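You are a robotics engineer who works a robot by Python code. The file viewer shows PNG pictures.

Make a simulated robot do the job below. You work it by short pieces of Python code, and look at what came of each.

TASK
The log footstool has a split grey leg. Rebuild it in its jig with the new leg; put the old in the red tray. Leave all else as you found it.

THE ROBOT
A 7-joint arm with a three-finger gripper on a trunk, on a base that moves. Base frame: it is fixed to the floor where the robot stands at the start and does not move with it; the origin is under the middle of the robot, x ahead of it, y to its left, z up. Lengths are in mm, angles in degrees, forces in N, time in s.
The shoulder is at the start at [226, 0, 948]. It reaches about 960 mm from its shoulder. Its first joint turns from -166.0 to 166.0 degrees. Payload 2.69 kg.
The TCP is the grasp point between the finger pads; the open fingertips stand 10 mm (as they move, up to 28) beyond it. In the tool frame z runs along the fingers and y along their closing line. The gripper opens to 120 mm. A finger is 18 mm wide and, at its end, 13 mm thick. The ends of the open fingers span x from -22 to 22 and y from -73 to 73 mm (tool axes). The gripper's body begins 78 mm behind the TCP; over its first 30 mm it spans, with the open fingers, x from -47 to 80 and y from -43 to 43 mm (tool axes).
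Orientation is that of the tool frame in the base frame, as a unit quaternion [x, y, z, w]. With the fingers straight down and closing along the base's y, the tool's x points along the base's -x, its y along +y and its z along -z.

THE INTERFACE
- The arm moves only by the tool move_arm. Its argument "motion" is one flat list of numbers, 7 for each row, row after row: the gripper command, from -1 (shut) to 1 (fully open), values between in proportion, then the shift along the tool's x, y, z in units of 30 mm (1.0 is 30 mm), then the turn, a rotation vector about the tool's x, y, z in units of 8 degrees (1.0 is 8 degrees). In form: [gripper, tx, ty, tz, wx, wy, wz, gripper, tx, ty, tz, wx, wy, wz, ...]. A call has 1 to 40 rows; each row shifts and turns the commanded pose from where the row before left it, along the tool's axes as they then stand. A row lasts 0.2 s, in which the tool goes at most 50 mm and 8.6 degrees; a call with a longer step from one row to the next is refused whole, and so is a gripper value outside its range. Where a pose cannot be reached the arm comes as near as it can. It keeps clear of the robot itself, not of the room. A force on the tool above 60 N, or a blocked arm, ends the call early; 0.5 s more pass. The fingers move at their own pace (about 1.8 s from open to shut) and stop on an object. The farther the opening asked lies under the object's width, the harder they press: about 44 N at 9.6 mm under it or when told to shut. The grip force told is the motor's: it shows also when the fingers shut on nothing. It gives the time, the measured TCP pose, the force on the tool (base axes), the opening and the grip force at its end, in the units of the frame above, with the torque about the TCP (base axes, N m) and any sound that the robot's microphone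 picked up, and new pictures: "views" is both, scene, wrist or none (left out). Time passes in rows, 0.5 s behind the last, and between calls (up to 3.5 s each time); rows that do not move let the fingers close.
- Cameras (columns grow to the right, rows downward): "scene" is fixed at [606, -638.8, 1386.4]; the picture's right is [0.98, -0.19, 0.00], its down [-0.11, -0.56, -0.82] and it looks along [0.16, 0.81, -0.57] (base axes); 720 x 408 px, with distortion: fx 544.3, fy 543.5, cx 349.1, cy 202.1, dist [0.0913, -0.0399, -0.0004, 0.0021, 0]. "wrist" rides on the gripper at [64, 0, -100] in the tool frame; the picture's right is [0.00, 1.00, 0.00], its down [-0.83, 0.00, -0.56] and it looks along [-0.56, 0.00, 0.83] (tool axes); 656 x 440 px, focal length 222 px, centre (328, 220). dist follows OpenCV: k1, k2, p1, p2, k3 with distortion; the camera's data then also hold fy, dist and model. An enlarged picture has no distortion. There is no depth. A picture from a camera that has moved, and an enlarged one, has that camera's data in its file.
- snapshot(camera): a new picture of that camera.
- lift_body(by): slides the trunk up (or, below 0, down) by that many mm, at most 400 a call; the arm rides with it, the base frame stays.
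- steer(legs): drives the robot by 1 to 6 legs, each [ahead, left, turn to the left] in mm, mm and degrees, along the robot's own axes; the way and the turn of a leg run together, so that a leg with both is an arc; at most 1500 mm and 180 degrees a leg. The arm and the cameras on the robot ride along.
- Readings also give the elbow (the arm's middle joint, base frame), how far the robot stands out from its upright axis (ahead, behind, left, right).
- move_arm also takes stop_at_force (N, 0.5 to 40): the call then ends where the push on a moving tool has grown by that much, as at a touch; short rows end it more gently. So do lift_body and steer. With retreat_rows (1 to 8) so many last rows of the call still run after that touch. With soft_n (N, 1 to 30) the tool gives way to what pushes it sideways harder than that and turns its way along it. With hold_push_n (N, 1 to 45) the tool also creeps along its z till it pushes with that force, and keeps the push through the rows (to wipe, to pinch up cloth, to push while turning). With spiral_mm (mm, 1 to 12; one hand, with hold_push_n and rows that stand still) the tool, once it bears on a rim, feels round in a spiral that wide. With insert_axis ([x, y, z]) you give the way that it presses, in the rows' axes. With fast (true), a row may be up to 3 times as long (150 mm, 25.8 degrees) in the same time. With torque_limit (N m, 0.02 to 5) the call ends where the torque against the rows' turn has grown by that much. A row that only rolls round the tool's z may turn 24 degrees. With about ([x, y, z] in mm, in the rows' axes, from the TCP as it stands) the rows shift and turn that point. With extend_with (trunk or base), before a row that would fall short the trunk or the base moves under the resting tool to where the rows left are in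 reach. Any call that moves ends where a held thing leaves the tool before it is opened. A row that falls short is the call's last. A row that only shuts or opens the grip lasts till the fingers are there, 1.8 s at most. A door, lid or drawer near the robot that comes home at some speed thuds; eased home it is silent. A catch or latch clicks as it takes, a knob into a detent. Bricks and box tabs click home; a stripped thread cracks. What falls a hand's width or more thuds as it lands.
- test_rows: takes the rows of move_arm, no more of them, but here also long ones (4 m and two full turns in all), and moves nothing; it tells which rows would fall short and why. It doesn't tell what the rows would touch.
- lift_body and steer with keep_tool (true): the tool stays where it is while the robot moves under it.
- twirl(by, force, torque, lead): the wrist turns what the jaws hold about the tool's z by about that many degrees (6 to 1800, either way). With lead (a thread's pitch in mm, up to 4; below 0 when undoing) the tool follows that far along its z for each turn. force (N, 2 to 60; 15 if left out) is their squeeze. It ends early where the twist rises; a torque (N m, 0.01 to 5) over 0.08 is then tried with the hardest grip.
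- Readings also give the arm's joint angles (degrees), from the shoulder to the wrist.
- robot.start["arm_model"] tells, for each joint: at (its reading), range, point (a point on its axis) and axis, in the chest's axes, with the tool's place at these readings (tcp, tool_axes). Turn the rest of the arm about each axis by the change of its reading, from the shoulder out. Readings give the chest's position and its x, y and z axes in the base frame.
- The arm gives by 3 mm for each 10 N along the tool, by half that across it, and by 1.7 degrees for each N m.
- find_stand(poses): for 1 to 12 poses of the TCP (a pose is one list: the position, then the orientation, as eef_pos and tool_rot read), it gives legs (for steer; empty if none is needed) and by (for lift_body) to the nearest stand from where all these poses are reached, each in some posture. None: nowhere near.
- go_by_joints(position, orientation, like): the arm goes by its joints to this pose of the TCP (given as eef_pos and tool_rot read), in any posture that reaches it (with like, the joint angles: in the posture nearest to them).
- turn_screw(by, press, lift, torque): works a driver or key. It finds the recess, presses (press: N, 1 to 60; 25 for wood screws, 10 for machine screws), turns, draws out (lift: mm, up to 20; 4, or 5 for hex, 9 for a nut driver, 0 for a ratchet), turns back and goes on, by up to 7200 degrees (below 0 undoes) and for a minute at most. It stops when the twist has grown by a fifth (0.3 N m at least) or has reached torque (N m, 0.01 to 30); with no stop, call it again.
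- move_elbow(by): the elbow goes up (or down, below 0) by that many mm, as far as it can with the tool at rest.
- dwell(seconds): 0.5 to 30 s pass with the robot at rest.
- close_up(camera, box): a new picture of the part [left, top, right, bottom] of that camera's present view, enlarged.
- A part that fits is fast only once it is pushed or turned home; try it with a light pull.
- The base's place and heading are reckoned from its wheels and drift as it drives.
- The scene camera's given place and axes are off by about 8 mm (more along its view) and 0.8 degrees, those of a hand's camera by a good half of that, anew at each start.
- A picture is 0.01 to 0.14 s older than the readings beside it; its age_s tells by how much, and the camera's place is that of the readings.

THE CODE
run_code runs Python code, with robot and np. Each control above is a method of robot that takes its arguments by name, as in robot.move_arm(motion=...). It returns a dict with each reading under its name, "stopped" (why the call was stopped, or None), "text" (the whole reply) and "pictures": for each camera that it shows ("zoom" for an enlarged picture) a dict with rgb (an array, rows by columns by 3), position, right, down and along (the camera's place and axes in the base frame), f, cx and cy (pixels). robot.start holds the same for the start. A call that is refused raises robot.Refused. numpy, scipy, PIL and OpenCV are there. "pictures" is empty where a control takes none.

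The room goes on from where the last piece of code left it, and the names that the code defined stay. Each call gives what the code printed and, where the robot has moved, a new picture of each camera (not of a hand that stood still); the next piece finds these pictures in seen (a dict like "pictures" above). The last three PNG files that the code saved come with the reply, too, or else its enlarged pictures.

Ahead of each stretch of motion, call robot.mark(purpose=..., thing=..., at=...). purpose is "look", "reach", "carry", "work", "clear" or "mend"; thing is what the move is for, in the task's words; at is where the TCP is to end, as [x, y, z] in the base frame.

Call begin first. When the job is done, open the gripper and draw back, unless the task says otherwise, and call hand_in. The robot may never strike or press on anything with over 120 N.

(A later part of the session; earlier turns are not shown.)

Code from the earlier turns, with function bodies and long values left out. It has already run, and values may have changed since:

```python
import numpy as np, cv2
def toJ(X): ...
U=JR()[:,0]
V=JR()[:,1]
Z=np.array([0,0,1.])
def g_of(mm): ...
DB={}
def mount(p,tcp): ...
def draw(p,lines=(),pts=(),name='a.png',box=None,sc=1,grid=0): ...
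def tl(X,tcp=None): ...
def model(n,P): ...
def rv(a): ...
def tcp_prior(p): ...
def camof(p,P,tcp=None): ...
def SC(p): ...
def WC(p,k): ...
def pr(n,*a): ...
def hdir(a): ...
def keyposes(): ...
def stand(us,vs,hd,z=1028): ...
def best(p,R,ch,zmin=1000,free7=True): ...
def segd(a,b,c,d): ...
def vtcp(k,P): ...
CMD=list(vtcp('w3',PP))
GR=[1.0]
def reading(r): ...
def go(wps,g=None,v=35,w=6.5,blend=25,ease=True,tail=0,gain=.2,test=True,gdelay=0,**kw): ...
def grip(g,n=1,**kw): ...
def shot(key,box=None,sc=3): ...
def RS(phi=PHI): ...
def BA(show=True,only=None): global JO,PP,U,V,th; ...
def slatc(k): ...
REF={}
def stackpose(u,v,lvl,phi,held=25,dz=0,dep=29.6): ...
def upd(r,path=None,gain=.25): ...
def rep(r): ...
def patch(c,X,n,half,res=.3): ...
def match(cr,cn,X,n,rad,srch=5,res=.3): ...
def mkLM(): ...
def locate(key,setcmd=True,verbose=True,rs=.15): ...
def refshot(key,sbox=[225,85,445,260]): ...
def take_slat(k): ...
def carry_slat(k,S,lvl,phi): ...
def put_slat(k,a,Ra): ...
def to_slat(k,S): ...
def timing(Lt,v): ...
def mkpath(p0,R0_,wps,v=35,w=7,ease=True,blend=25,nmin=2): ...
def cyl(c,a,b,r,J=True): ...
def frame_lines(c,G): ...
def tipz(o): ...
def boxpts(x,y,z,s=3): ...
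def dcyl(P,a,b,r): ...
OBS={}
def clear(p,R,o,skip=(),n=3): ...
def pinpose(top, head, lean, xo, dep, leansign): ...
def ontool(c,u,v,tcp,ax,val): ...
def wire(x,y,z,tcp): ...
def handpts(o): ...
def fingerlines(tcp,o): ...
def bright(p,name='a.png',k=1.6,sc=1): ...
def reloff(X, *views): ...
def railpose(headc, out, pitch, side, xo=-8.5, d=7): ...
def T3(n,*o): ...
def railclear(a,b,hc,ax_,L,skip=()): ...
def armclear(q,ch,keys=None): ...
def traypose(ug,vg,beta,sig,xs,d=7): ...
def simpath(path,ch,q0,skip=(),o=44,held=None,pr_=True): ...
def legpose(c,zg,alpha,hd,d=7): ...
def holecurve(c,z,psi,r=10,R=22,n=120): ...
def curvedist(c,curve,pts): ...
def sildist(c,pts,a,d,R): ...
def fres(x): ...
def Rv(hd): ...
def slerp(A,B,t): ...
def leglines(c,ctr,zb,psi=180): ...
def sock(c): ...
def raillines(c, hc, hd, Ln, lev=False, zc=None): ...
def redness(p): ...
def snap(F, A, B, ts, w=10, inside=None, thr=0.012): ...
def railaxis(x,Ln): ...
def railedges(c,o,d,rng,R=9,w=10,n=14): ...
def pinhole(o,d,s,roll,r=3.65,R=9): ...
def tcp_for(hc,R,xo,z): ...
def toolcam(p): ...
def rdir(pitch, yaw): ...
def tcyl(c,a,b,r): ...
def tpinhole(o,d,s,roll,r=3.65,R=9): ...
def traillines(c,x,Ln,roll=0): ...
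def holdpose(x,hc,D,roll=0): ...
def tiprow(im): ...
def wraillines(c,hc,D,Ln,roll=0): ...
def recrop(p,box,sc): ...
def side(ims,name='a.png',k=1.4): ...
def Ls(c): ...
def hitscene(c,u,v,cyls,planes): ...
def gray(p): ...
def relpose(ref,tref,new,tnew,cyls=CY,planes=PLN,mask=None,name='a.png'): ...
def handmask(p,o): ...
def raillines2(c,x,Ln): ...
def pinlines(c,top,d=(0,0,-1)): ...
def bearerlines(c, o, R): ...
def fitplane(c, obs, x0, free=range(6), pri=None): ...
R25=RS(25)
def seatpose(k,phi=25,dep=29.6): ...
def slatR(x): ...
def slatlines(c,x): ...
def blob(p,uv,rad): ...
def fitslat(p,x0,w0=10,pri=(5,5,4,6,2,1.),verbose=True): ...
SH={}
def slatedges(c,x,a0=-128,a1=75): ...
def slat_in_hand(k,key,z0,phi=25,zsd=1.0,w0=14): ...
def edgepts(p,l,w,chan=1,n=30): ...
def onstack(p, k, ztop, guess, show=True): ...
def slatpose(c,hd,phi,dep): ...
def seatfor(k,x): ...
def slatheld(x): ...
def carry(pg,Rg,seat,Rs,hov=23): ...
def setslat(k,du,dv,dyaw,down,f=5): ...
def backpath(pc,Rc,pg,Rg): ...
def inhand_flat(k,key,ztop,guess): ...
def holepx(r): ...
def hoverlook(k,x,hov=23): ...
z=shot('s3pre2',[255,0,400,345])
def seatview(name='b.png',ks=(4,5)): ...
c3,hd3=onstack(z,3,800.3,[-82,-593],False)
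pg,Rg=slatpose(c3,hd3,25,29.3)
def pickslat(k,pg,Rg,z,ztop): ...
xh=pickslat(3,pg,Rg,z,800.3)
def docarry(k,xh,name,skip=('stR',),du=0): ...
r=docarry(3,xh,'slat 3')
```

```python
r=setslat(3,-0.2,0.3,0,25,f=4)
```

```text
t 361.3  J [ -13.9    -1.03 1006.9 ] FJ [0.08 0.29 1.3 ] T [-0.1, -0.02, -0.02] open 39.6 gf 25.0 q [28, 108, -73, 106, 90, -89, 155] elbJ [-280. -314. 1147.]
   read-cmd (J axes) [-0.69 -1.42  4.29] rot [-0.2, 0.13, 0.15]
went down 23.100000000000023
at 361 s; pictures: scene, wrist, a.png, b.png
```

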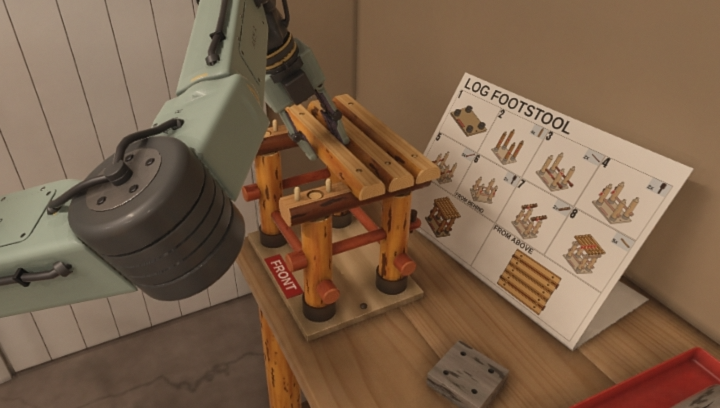

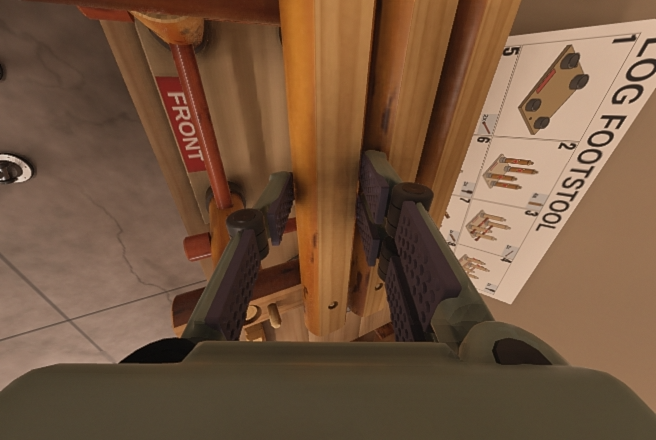

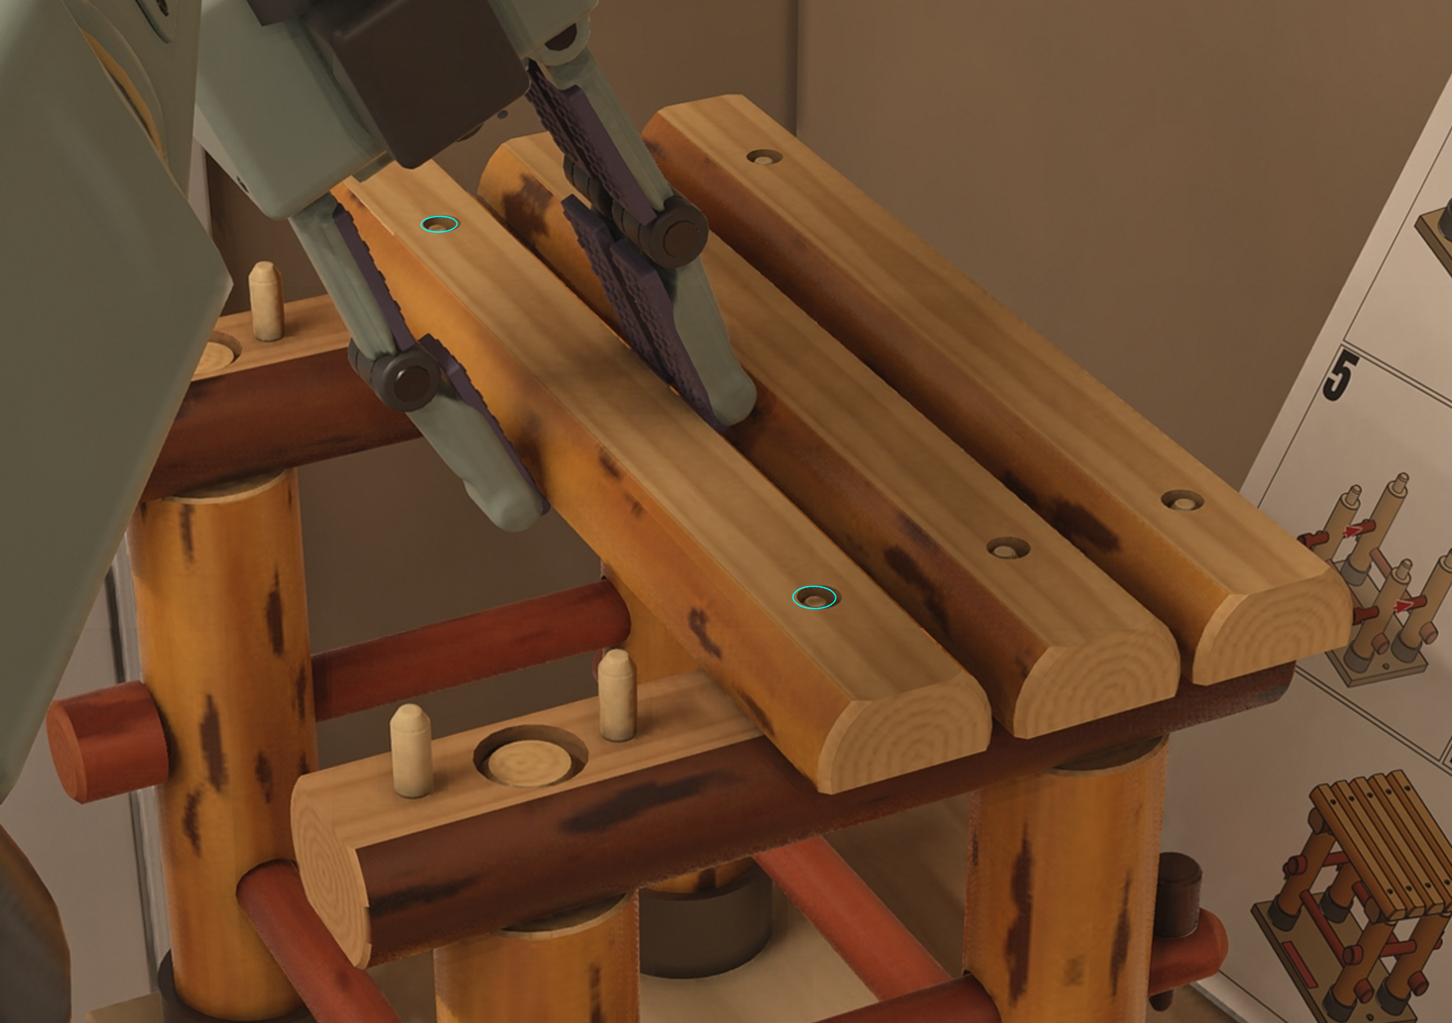

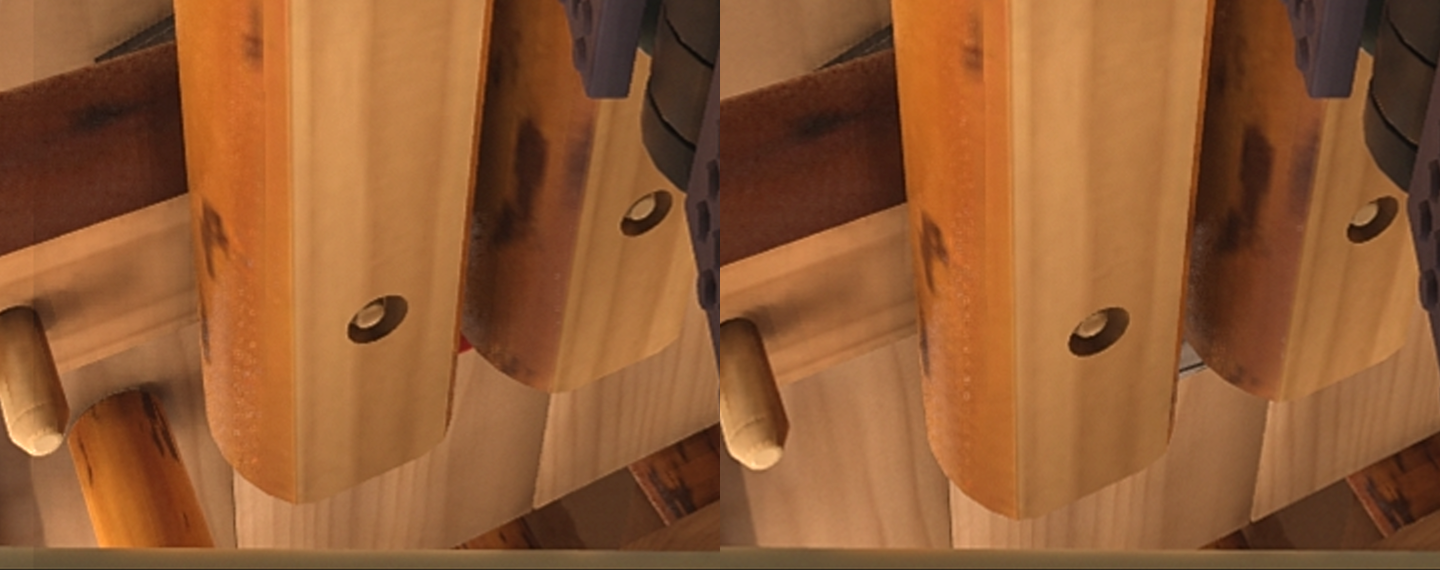

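```python
def goback(k,name,pg,Rg,nextname,op=45):
    OBS['sl%d'%k]=([(k-3)*45.9,-140,978.5],[(k-3)*45.9,140,978.5],20)
    wpa=backpath(CMD[0]+Z*1.0,CMD[1],pg,Rg);path=mkpath(CMD[0],CMD[1],wpa,v=44,w=7,blend=22)
    cl=[clear(a,b,46,(),1)[0] for a,b in path];print([c_[0] for c_ in cl])
    if min(c_[0] for c_ in cl[2:-3])<12:print('too near',cl);return None
    robot.mark(purpose='clear',thing=name,at=wpa[0][0].tolist())
    r=grip(g_of(op),1)
    robot.mark(purpose='reach',thing=nextname,at=pg.tolist())
    return go(wpa,g=g_of(47),gdelay=3,v=44,w=7,blend=22,gain=0)
OBS['stR']=([-83,-732,765],[-83,-453,765],20)
p2,_=REF['put2'];r=goback(3,'slat 3',p2-V*2,R25,'slat 2')
```

```text
[5.2, 23.5, 43.2, 21.1, 15.8, 48.0, 65.1, 99.2, 138.1, 173.6, 193.9, 163.6, 140.1, 122.4, 105.1, 88.4, 67.8, 39.2, 22.0, 15.1, 13.1]
t 361.9  J [ -13.59   -1.01 1005.3 ] FJ [-0.12 -0.07 -0.1 ] T [0.03, -0.01, 0.0] open 45.1 gf 0.0 q [28, 108, -73, 107, 90, -89, 155] elbJ [-281. -313. 1147.]
    ['mean force: [0.27, 0.44, 0.38]']
t 366.6  J [-102.86 -594.01  811.4 ] FJ [ 0.26 -0.18 -0.8 ] T [-0.02, 0.02, -0.02] open 47.3 gf 0.1 q [76, 76, -72, 79, 80, -81, 73] elbJ [-527. -455.  943.]
   read-cmd (J axes) [ 1.16 -0.82 -1.08] rot [-0.05, 0.31, 0.27]
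at 367 s; pictures: scene, wrist
```

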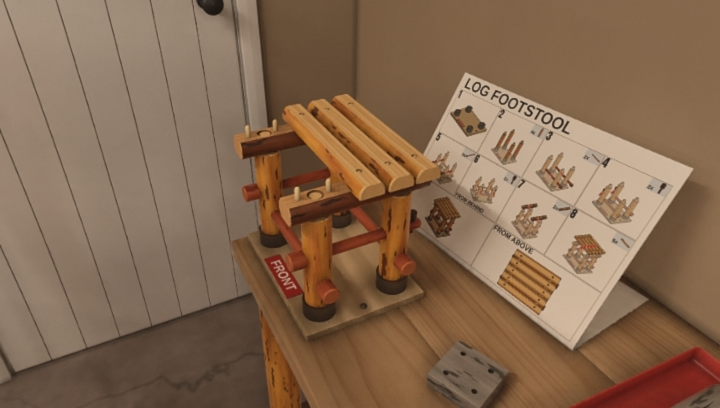

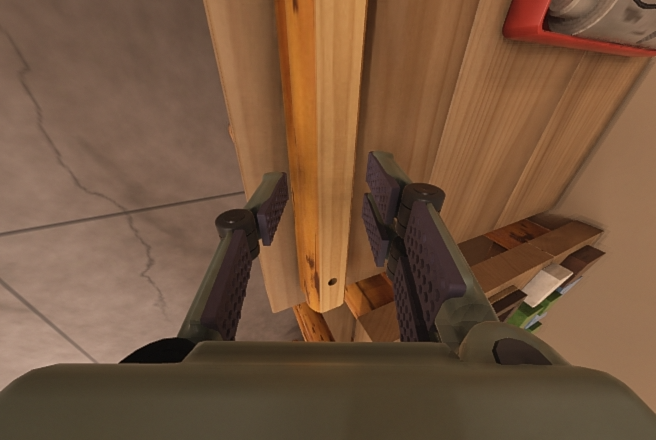

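```python
if r:
    z=shot('s2pre2',[255,0,400,345]);print(toJ(z['prior'][0]))
    c2_,hd2=onstack(z,2,780.3,[-82,-593])
    pg,Rg=slatpose(c2_,hd2,25,29.3);print(toJ(pg),'move',(pg-z['prior'][0])@R25)
    p=recrop(dict(DB['s2put'],cam='wrist'),[255,0,400,345],3);print(onstack(p,2,780.3,[-82,-593],False),toJ(p['prior'][0]))
    seatview(ks=(3,4,5))
```

```text
[-103.46 -593.25  812.06]
on stack [ -81.77 -591.03   89.89] edge-to-hole 12.67 expected 12.78 rms 0.13 30
[ -94.15 -591.01  791.35] move [ 2.24 -0.31 22.7 ]
on stack [ -81.45 -590.98   89.88] edge-to-hole 12.68 expected 12.78 rms 0.22 30
(array([ -81.45, -590.98,  764.8 ]), np.float64(89.88398448790872)) [ -94.76 -590.76  792.46]
at 367 s; pictures: a.png, b.png
```

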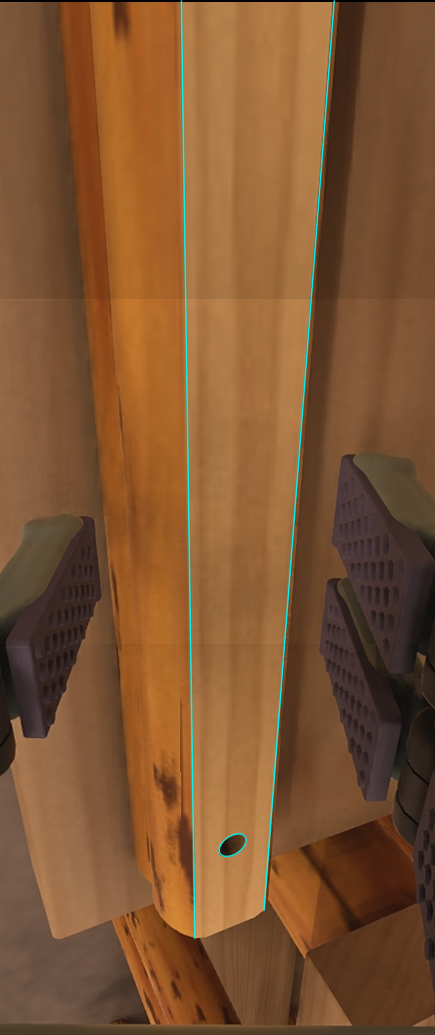

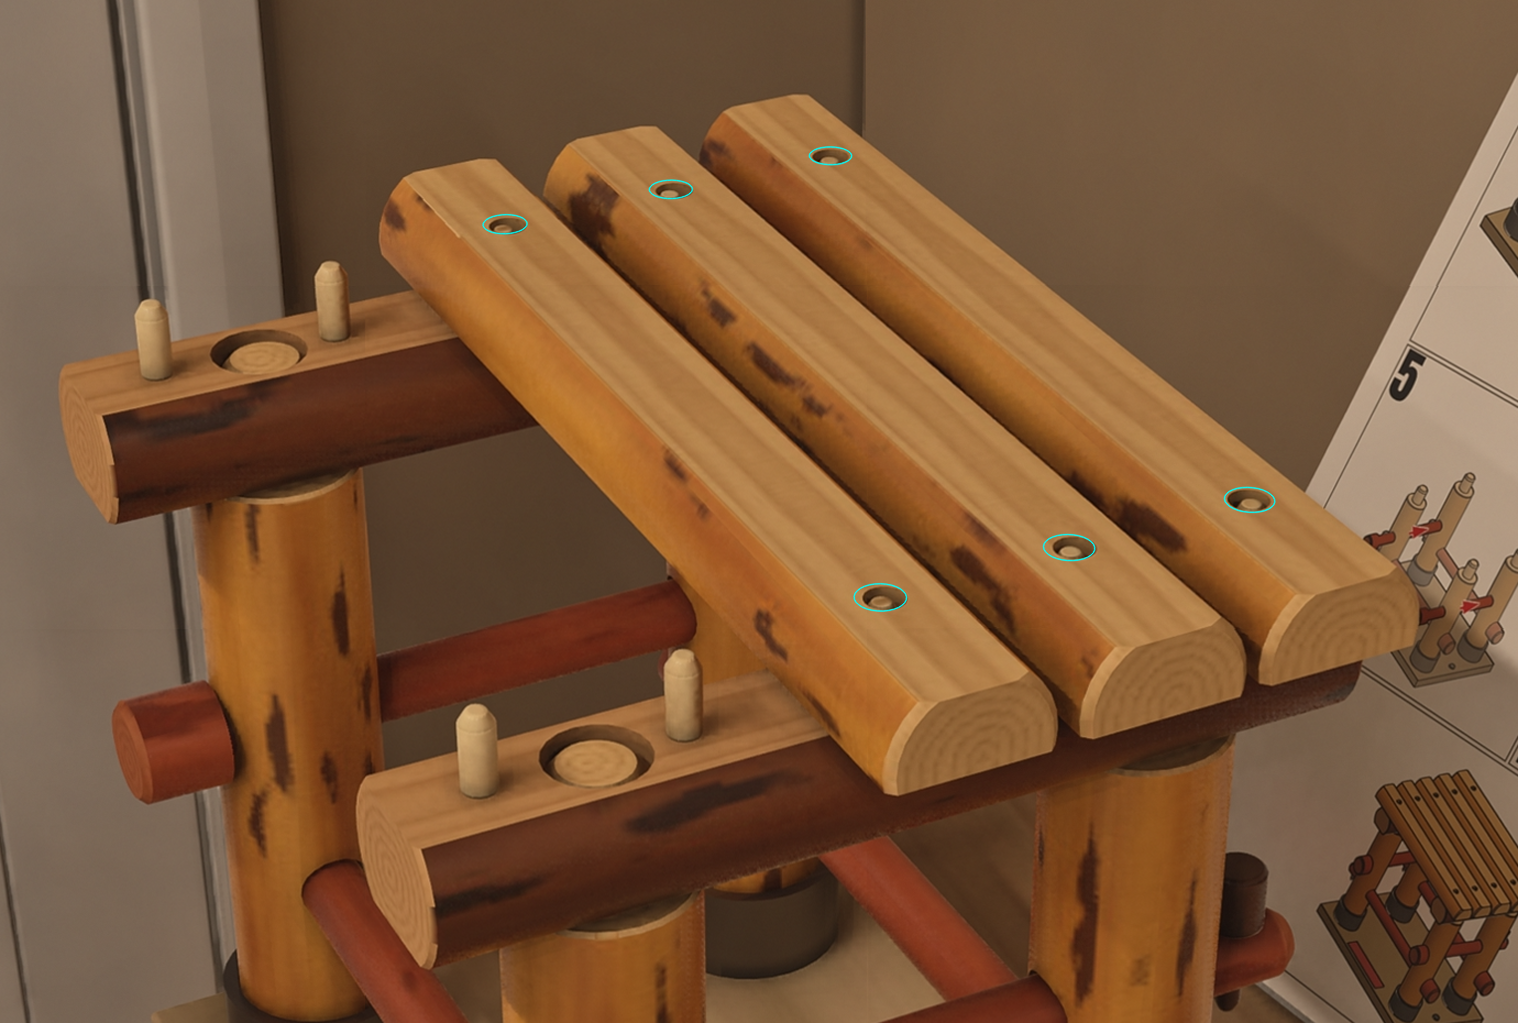

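```python
GR[0]=g_of(46)
xh=pickslat(2,pg,Rg,z,780.3)
```

```text
t 368.0  J [ -93.35 -590.59  791.1 ] FJ [-0.71 -0.32  0.4 ] T [0.02, -0.01, 0.01] open 45.3 gf 0.1 q [75, 74, -72, 78, 78, -80, 73] elbJ [-521. -455.  930.]
   read-cmd (J axes) [ 0.8   0.42 -0.25] rot [-0.05, 0.36, 0.17]
t 369.2  J [ -95.73 -589.81  791.2 ] FJ [-0.78  0.54 -0.1 ] T [-0.03, 0.02, -0.03] open 39.9 gf 25.9 q [75, 74, -72, 78, 78, -80, 73] elbJ [-520. -456.  933.]
    ['mean force: [0.16, 0.09, 0.23]']
t 369.5  J [ -95.63 -589.83  791.2 ] FJ [-0.8   0.12 -0.1 ] T [-0.01, 0.01, 0.03] open 39.9 gf 25.8 q [75, 74, -72, 78, 78, -80, 73] elbJ [-520. -456.  933.]
    ['mean force: [-0.19, 0.03, 0.7]']
on stack [ -82.53 -589.49   89.72] edge-to-hole 12.55 expected 12.78 rms 0.17 30
in hand [ 0.77 -0.1  28.87 25.    0.11 -0.27]
orig    [-0.3  -0.02 30.56 25.    0.03 -0.09]
at 370 s; pictures: scene, wrist, a.png
```

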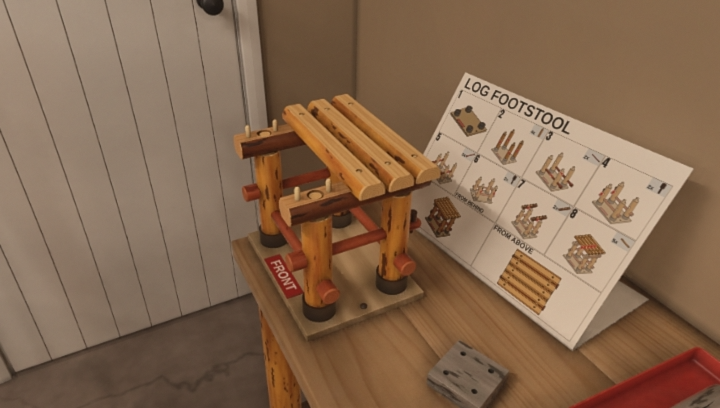

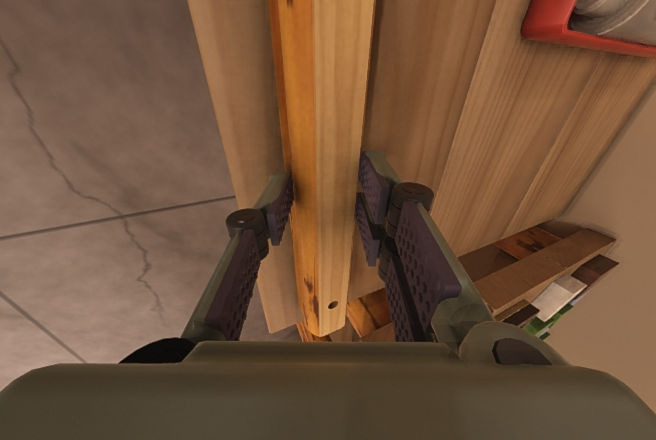

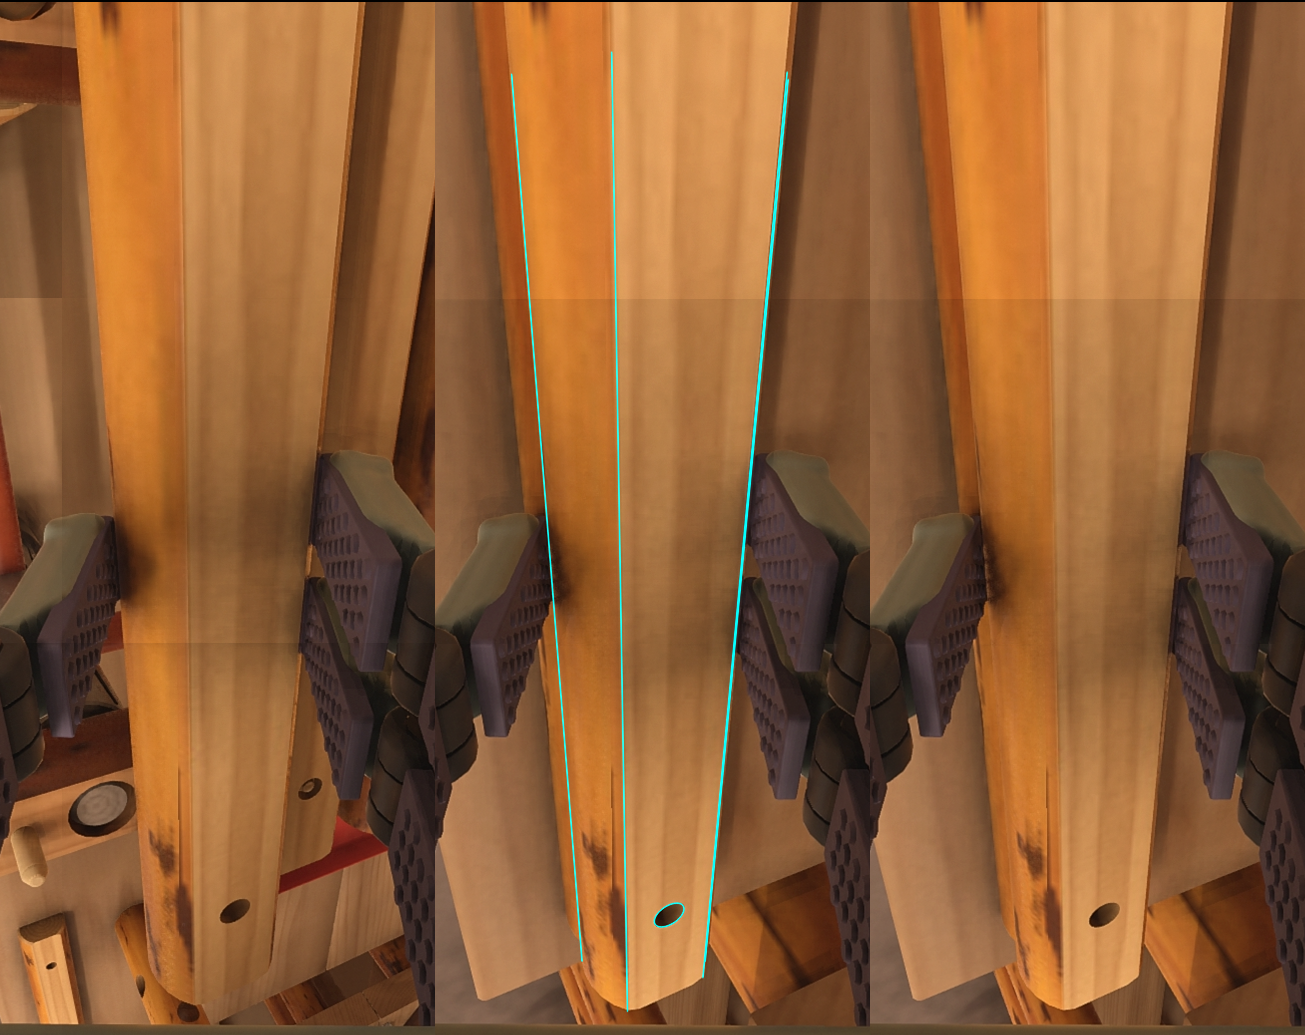

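```python
xh[5]=-.12;xh[0]+=.3
r=docarry(2,xh,'slat 2')
```

```text
[306. 303. 281. 251. 224. 202. 172. 140. 112.  90.  74.  51.  38.  38.  38.  38.  38.  38.  25.  11.   4.   2.]
[26.4, 53.5, 83.4, 109.5, 135.6, 161.7, 187.8, 213.8, 218.3, 199.2, 172.1, 136.5, 102.6, 75.3, 55.3, 30.7, 31.1, 56.1, 44.2, 30.0, 23.2, 21.2]
t 374.3  J [ -58.63   -3.95 1029.7 ] FJ [ 0.23  0.45 -1.6 ] T [0.01, 0.01, -0.01] open 39.9 gf 26.1 q [32, 110, -69, 113, 94, -92, 159] elbJ [-299. -329. 1162.]
   read-cmd (J axes) [-0.37 -2.22  2.73] rot [-0.05, 0.19, 0.38]
at 374 s; pictures: scene, wrist
```

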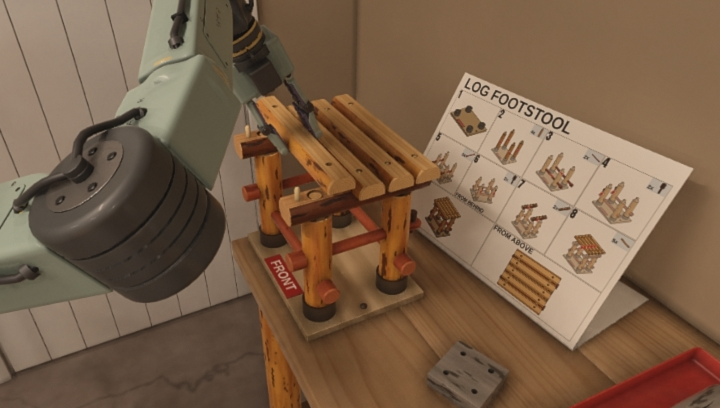

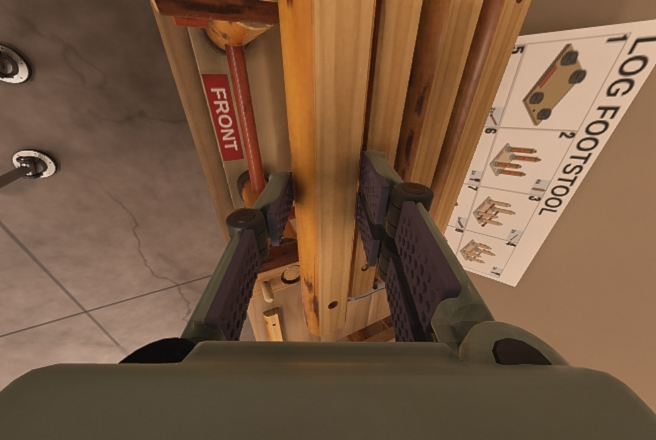

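```python
if r: out=hoverlook(2,xh)
```

```text
locate s2hov2 J [ -58.58   -2.04 1028.75] fit-cmd [-0.32 -0.31  1.78] rot [0.01, 0.15, 0.21] sd [0.51, 0.55, 0.67] F0(0.3) F1(0.1) F2(0.0) F3(0.2) S0(0.6) S1(0.5) S2(0.3) S3(0.3) S7(0.4)
hole px shift [-0.01  1.07]
prior [ -58.5    -2.33 1028.37]
tool model offsets: right [-0.78 -0.89 23.59] left [ 0.14 -0.89 24.38] up [ 0. -0.  1.]
right hole tri [0.3, 0.3] offset [-0.39 -1.89 23.39]
left hole offset [ 0.8  -1.89 23.38]
at 374 s; pictures: a.png, b.png
```

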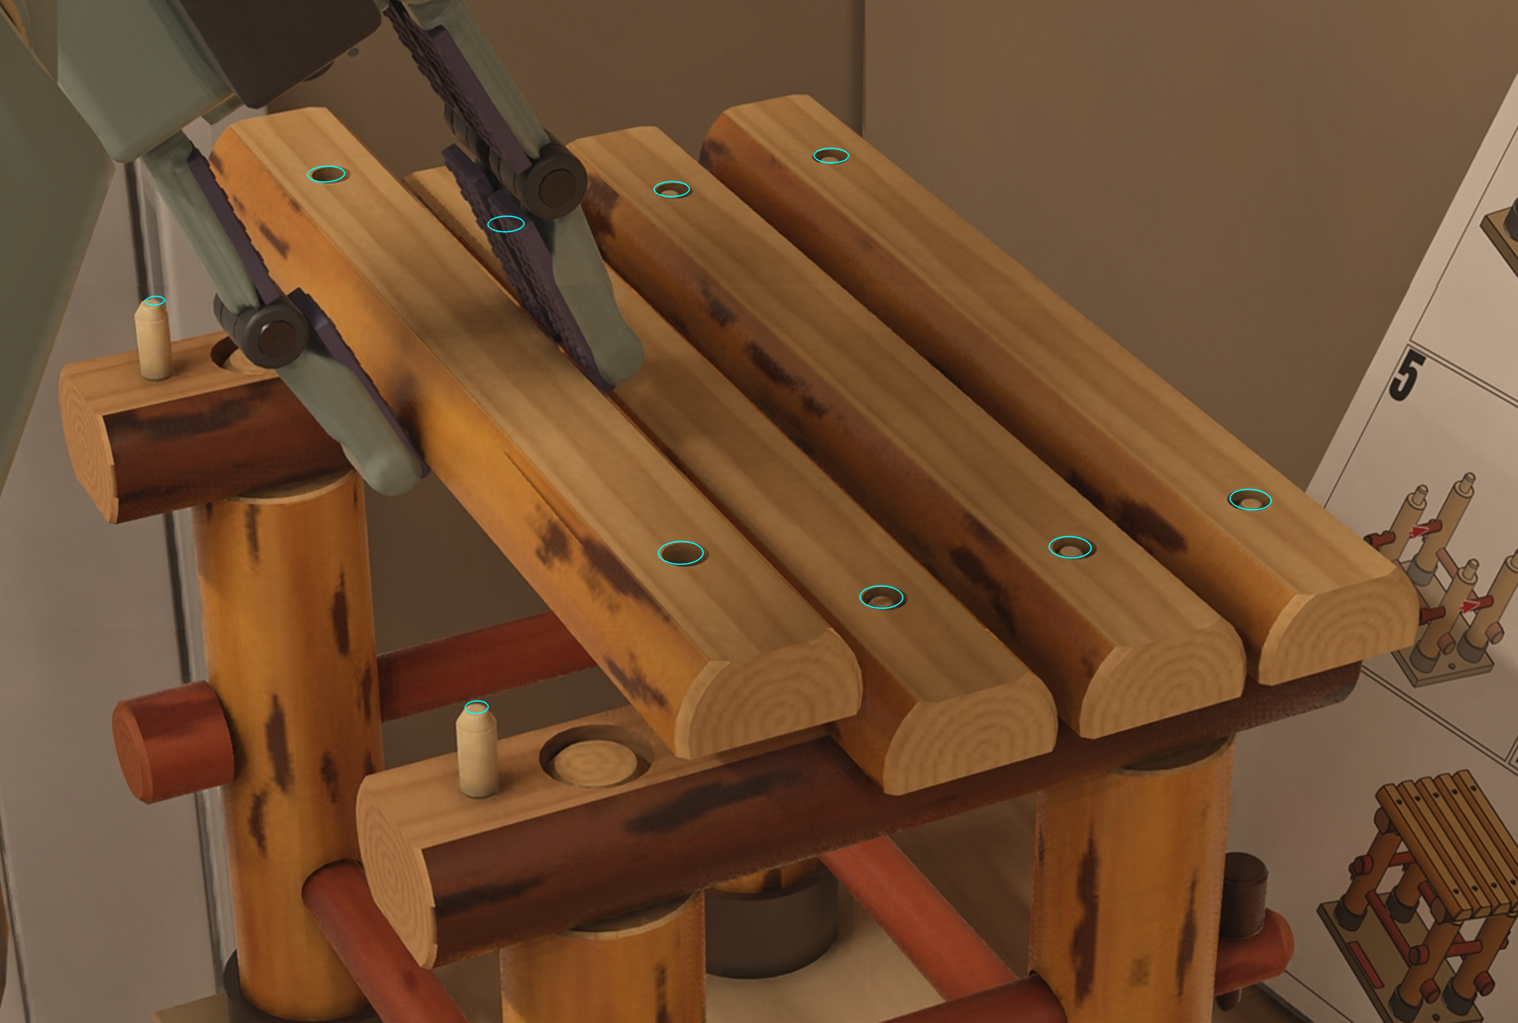

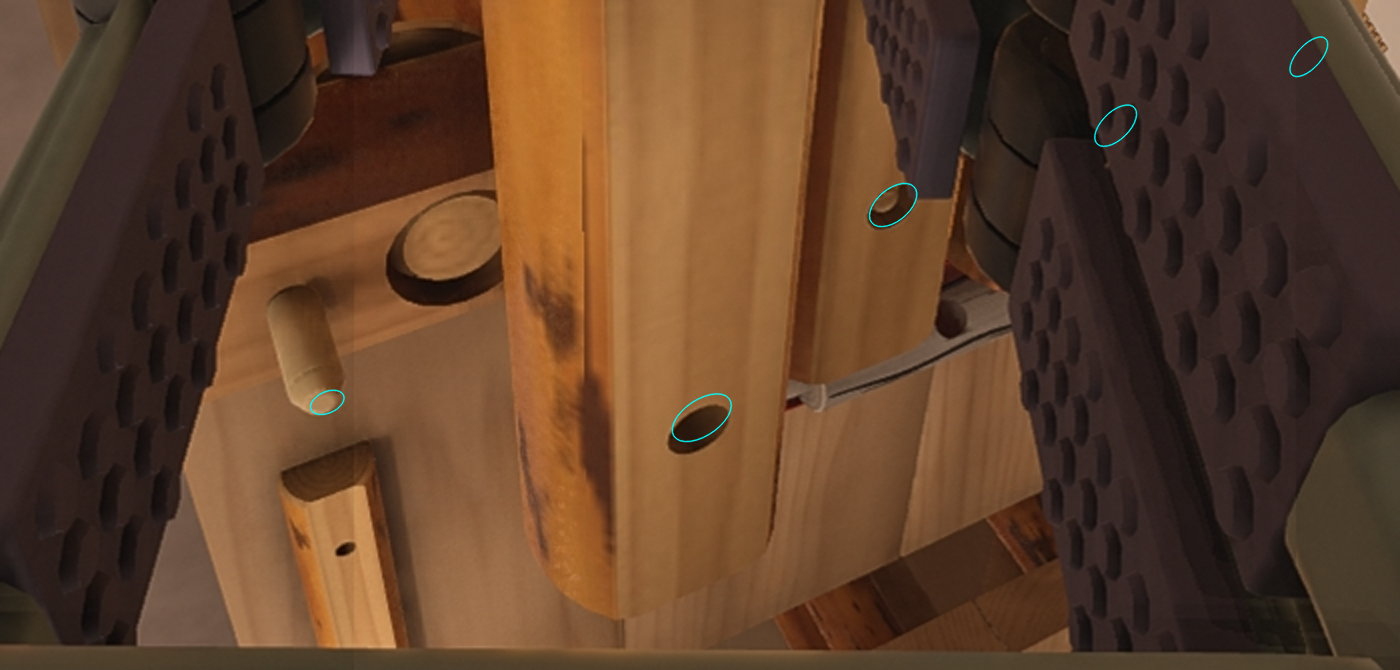

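```python
r=setslat(2,-0.1,1.6,.3,25.3,f=4)
```

```text
t 376.4  J [ -59.09   -1.22 1005.2 ] FJ [0.03 0.1  3.4 ] T [0.0, 0.01, 0.03] open 39.9 gf 25.9 q [32, 108, -71, 115, 91, -90, 160] elbJ [-294. -333. 1150.]
   read-cmd (J axes) [-0.74 -1.08  3.53] rot [-0.06, 0.33, 0.22]
went down 24.5
at 376 s; pictures: scene, wrist, a.png, b.png
```

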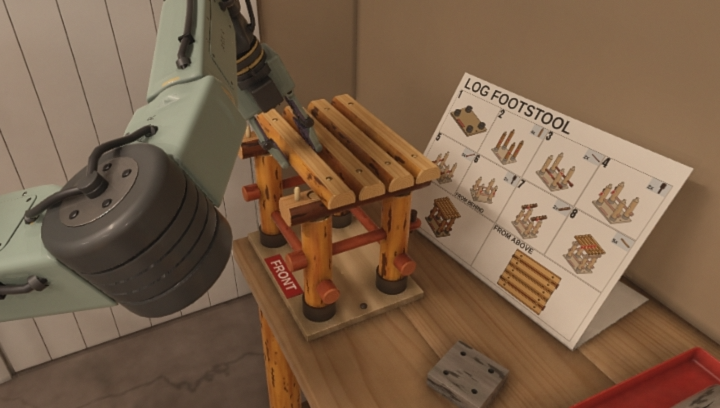

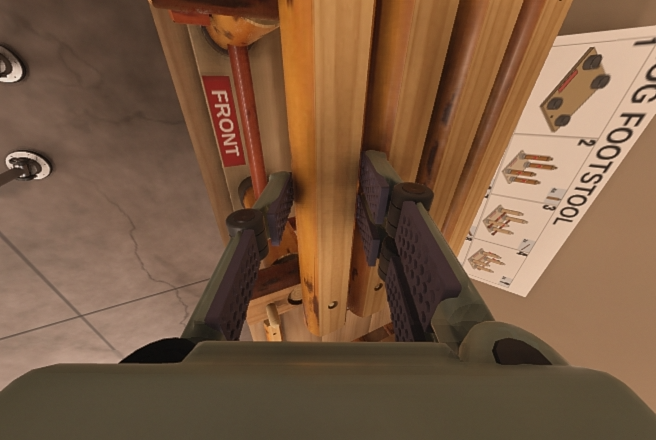

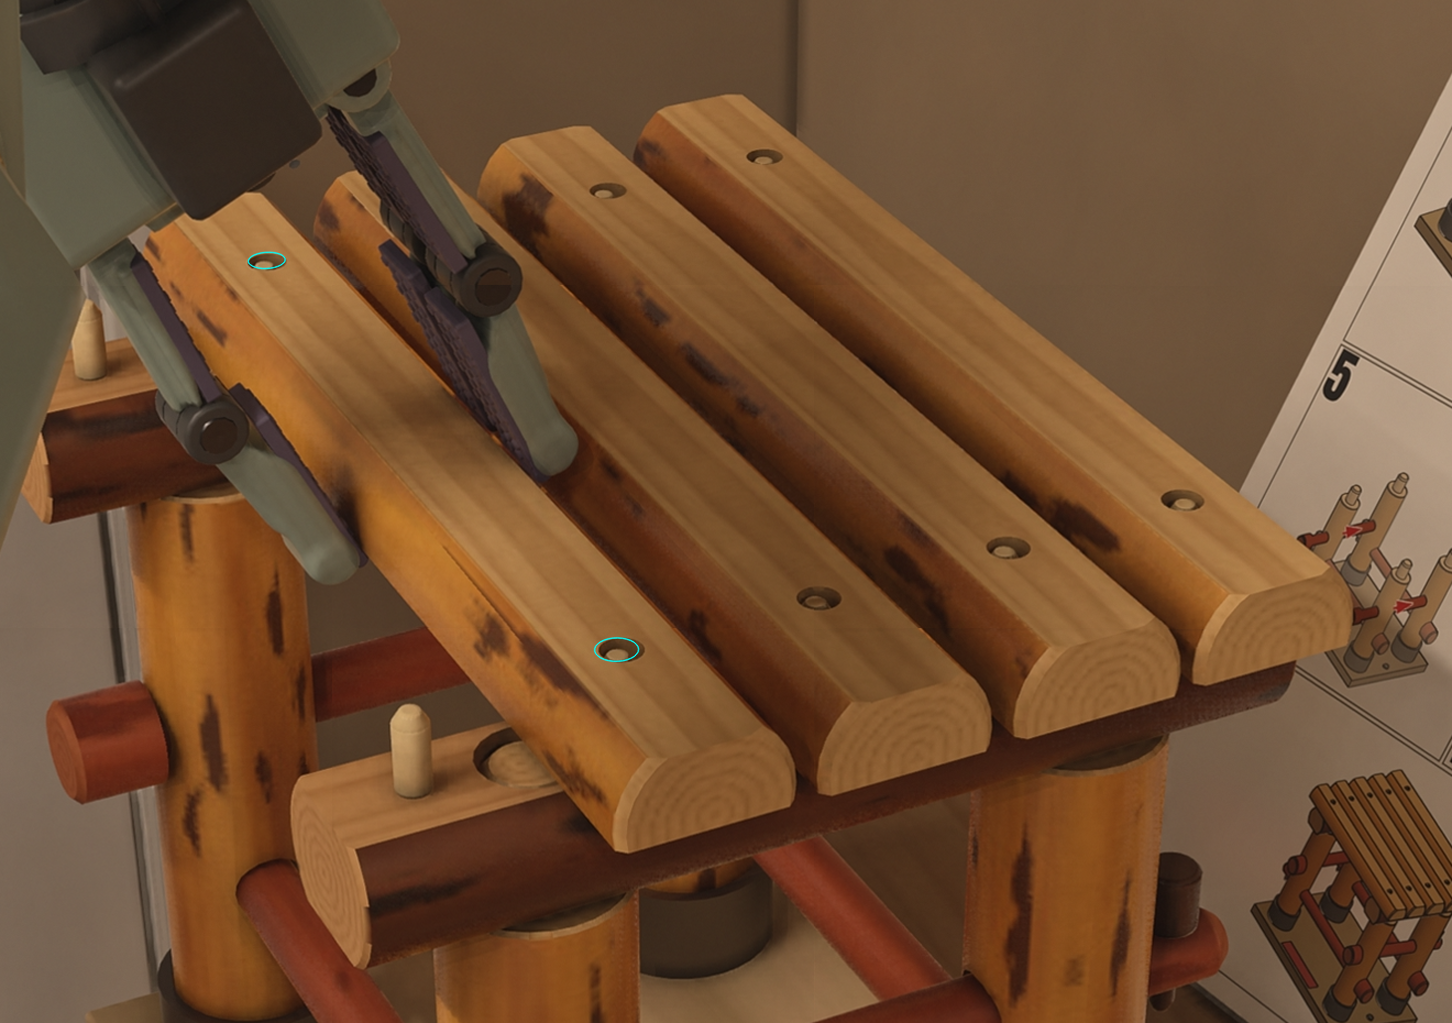

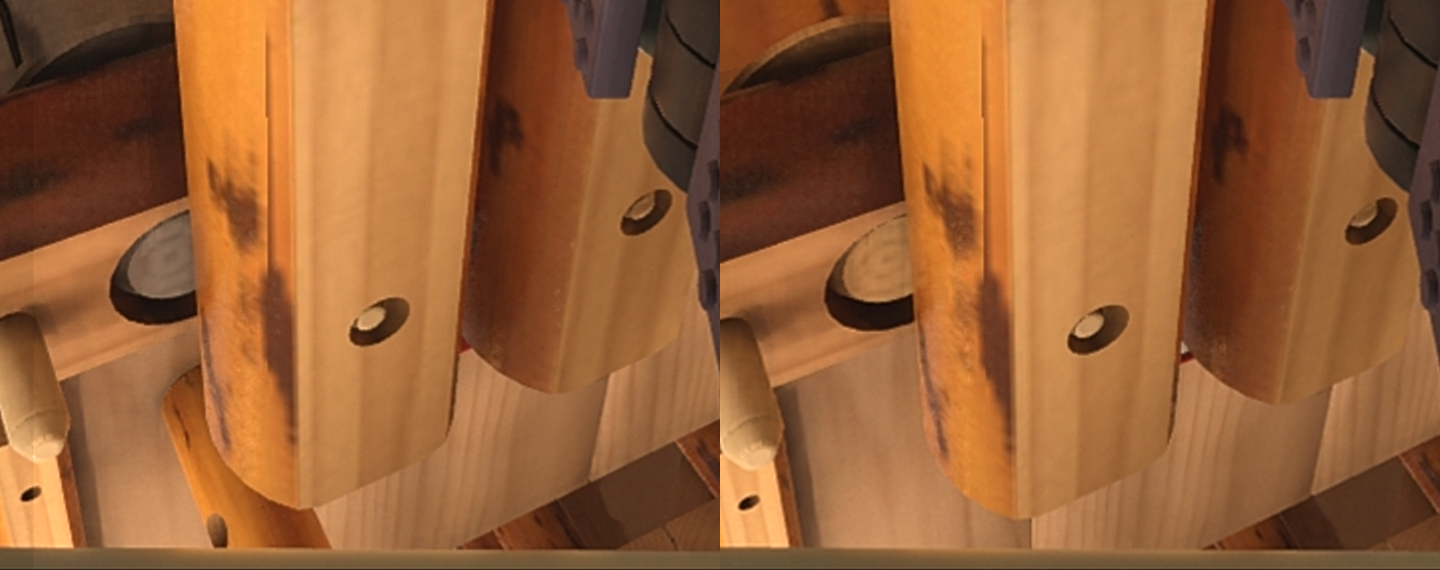

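```python
OBS['stR']=([-83,-732,745],[-83,-453,745],20)
p1,_=REF['put1'];R14=RS(14);r=goback(2,'slat 2',p1,R14,'slat 1 (front)')
```

```text
[4.7, 22.7, 42.5, 32.4, 30.0, 36.5, 54.9, 91.6, 131.7, 160.8, 177.3, 178.4, 153.7, 133.3, 112.8, 92.8, 68.9, 40.0, 22.8, 15.7, 13.8]
t 377.0  J [ -59.02   -2.07 1003.8 ] FJ [ 0.38  0.62 -1.3 ] T [0.01, 0.03, -0.01] open 45.2 gf 0.0 q [32, 108, -71, 116, 91, -90, 160] elbJ [-293. -335. 1151.]
    ['mean force: [0.23, -0.02, 1.63]']
t 381.5  J [ -94.59 -592.    796.3 ] FJ [-0.07  0.12  0.  ] T [0.0, -0.03, 0.01] open 47.6 gf 0.1 q [69, 80, -75, 70, 79, -87, 73] elbJ [-485. -453.  972.]
   read-cmd (J axes) [ 0.15 -0.83 -0.25] rot [-0.13, 0.13, 0.23]
at 381 s; pictures: scene, wrist
```

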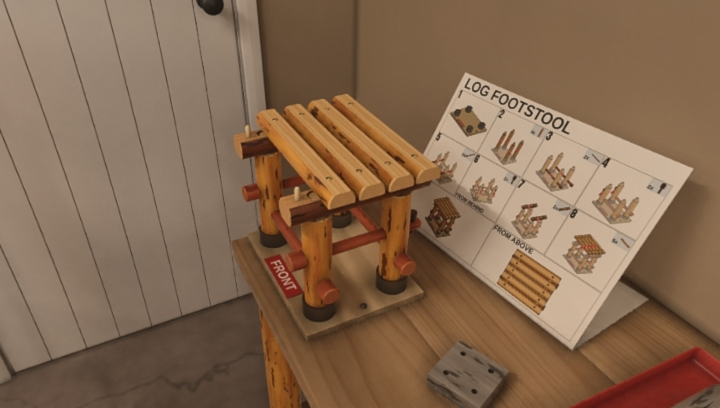

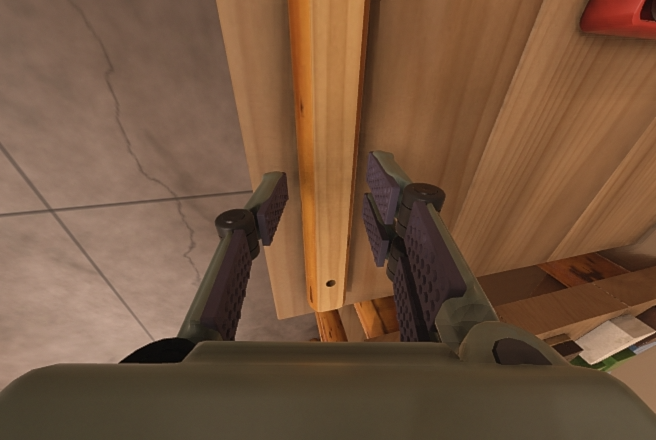

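```python
if r:
    z=shot('s1pre2',[255,0,400,345]);print(toJ(z['prior'][0]))
    c1_,hd1=onstack(z,1,760.2,[-83,-592])
    pg,Rg=slatpose(c1_,hd1,14,31.3);print(toJ(pg),'move',(pg-z['prior'][0])@R14)
    seatview(ks=(2,3,4,5))
```

```text
[ -94.83 -591.24  796.72]
on stack [ -80.83 -592.59   89.89] edge-to-hole 12.91 expected 12.3 rms 0.15 30
[ -88.4  -592.58  775.07] move [-1.34  1.   22.56]
at 381 s; pictures: a.png, b.png
```

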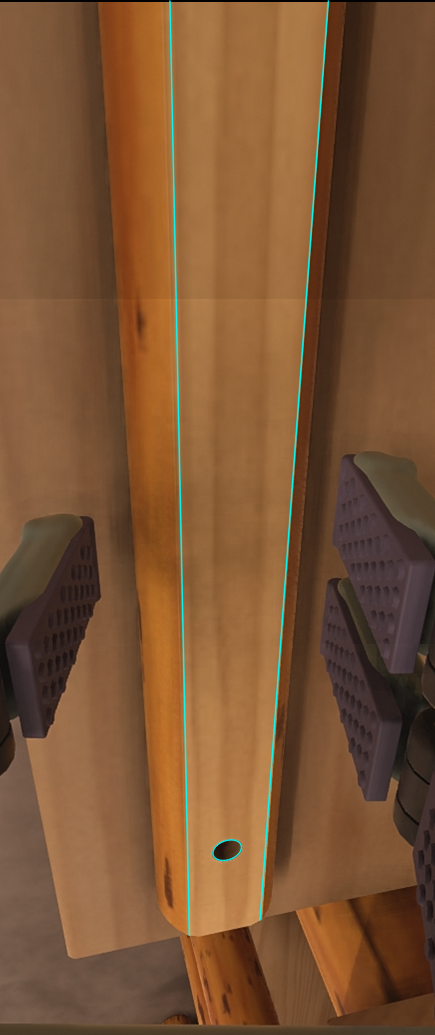

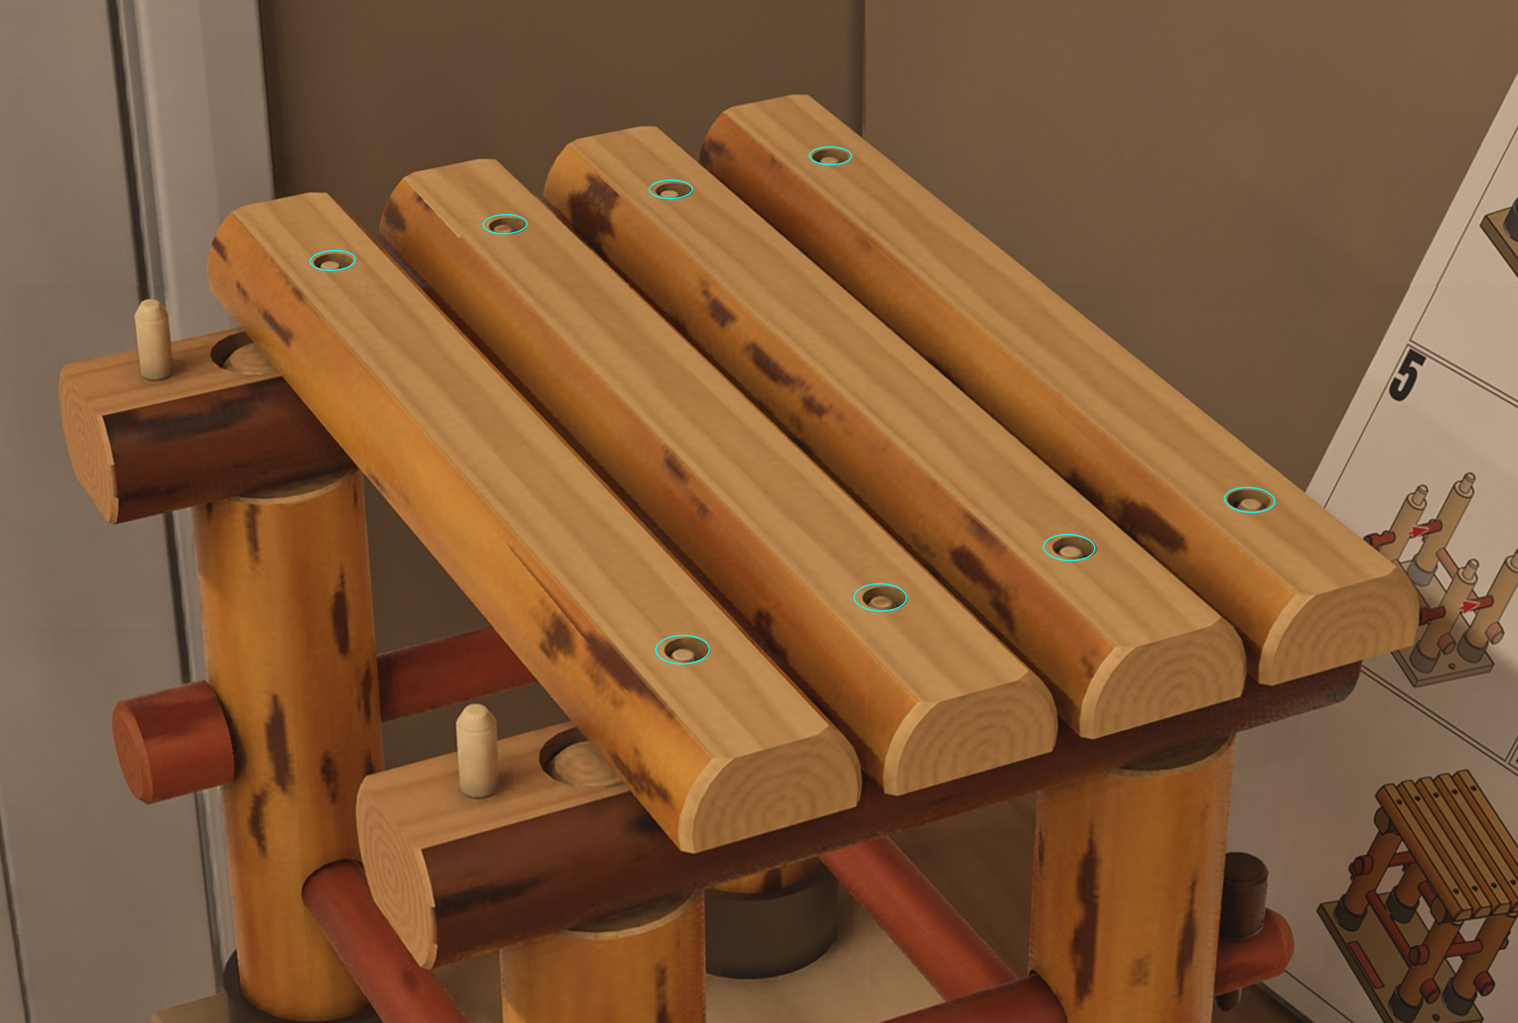

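```python
pg,Rg=slatpose(c1_,hd1,14,31.8);GR[0]=g_of(45.5)
xh=pickslat(1,pg,Rg,z,760.2)
```

```text
t 382.8  J [ -88.39 -592.53  775.8 ] FJ [ 0.58 -0.16 -0.2 ] T [-0.02, -0.01, 0.02] open 45.3 gf 0.1 q [68, 78, -76, 68, 78, -85, 72] elbJ [-475. -451.  960.]
   read-cmd (J axes) [0.13 0.05 0.24] rot [-0.13, 0.15, 0.12]
t 383.6  J [ -88.49 -592.5   775.9 ] FJ [-0.78 -0.19  0.4 ] T [-0.03, -0.05, 0.0] open 38.8 gf 23.2 q [68, 78, -76, 68, 78, -85, 72] elbJ [-475. -451.  960.]
    ['mean force: [-0.17, -0.2, 0.16]']
t 383.9  J [ -88.49 -592.5   775.9 ] FJ [-0.21 -0.36  0.1 ] T [-0.04, -0.02, 0.01] open 38.8 gf 22.6 q [68, 78, -76, 68, 78, -85, 72] elbJ [-475. -451.  960.]
    ['mean force: [-0.01, -0.25, -0.05]']
on stack [ -80.32 -592.3    89.7 ] edge-to-hole 12.99 expected 12.3 rms 0.14 29
in hand [ 0.32  0.15 31.97 14.04  0.18 -0.12]
orig    [-0.05 -0.27 29.42 25.    0.38 -0.01]
at 384 s; pictures: scene, wrist, a.png
```

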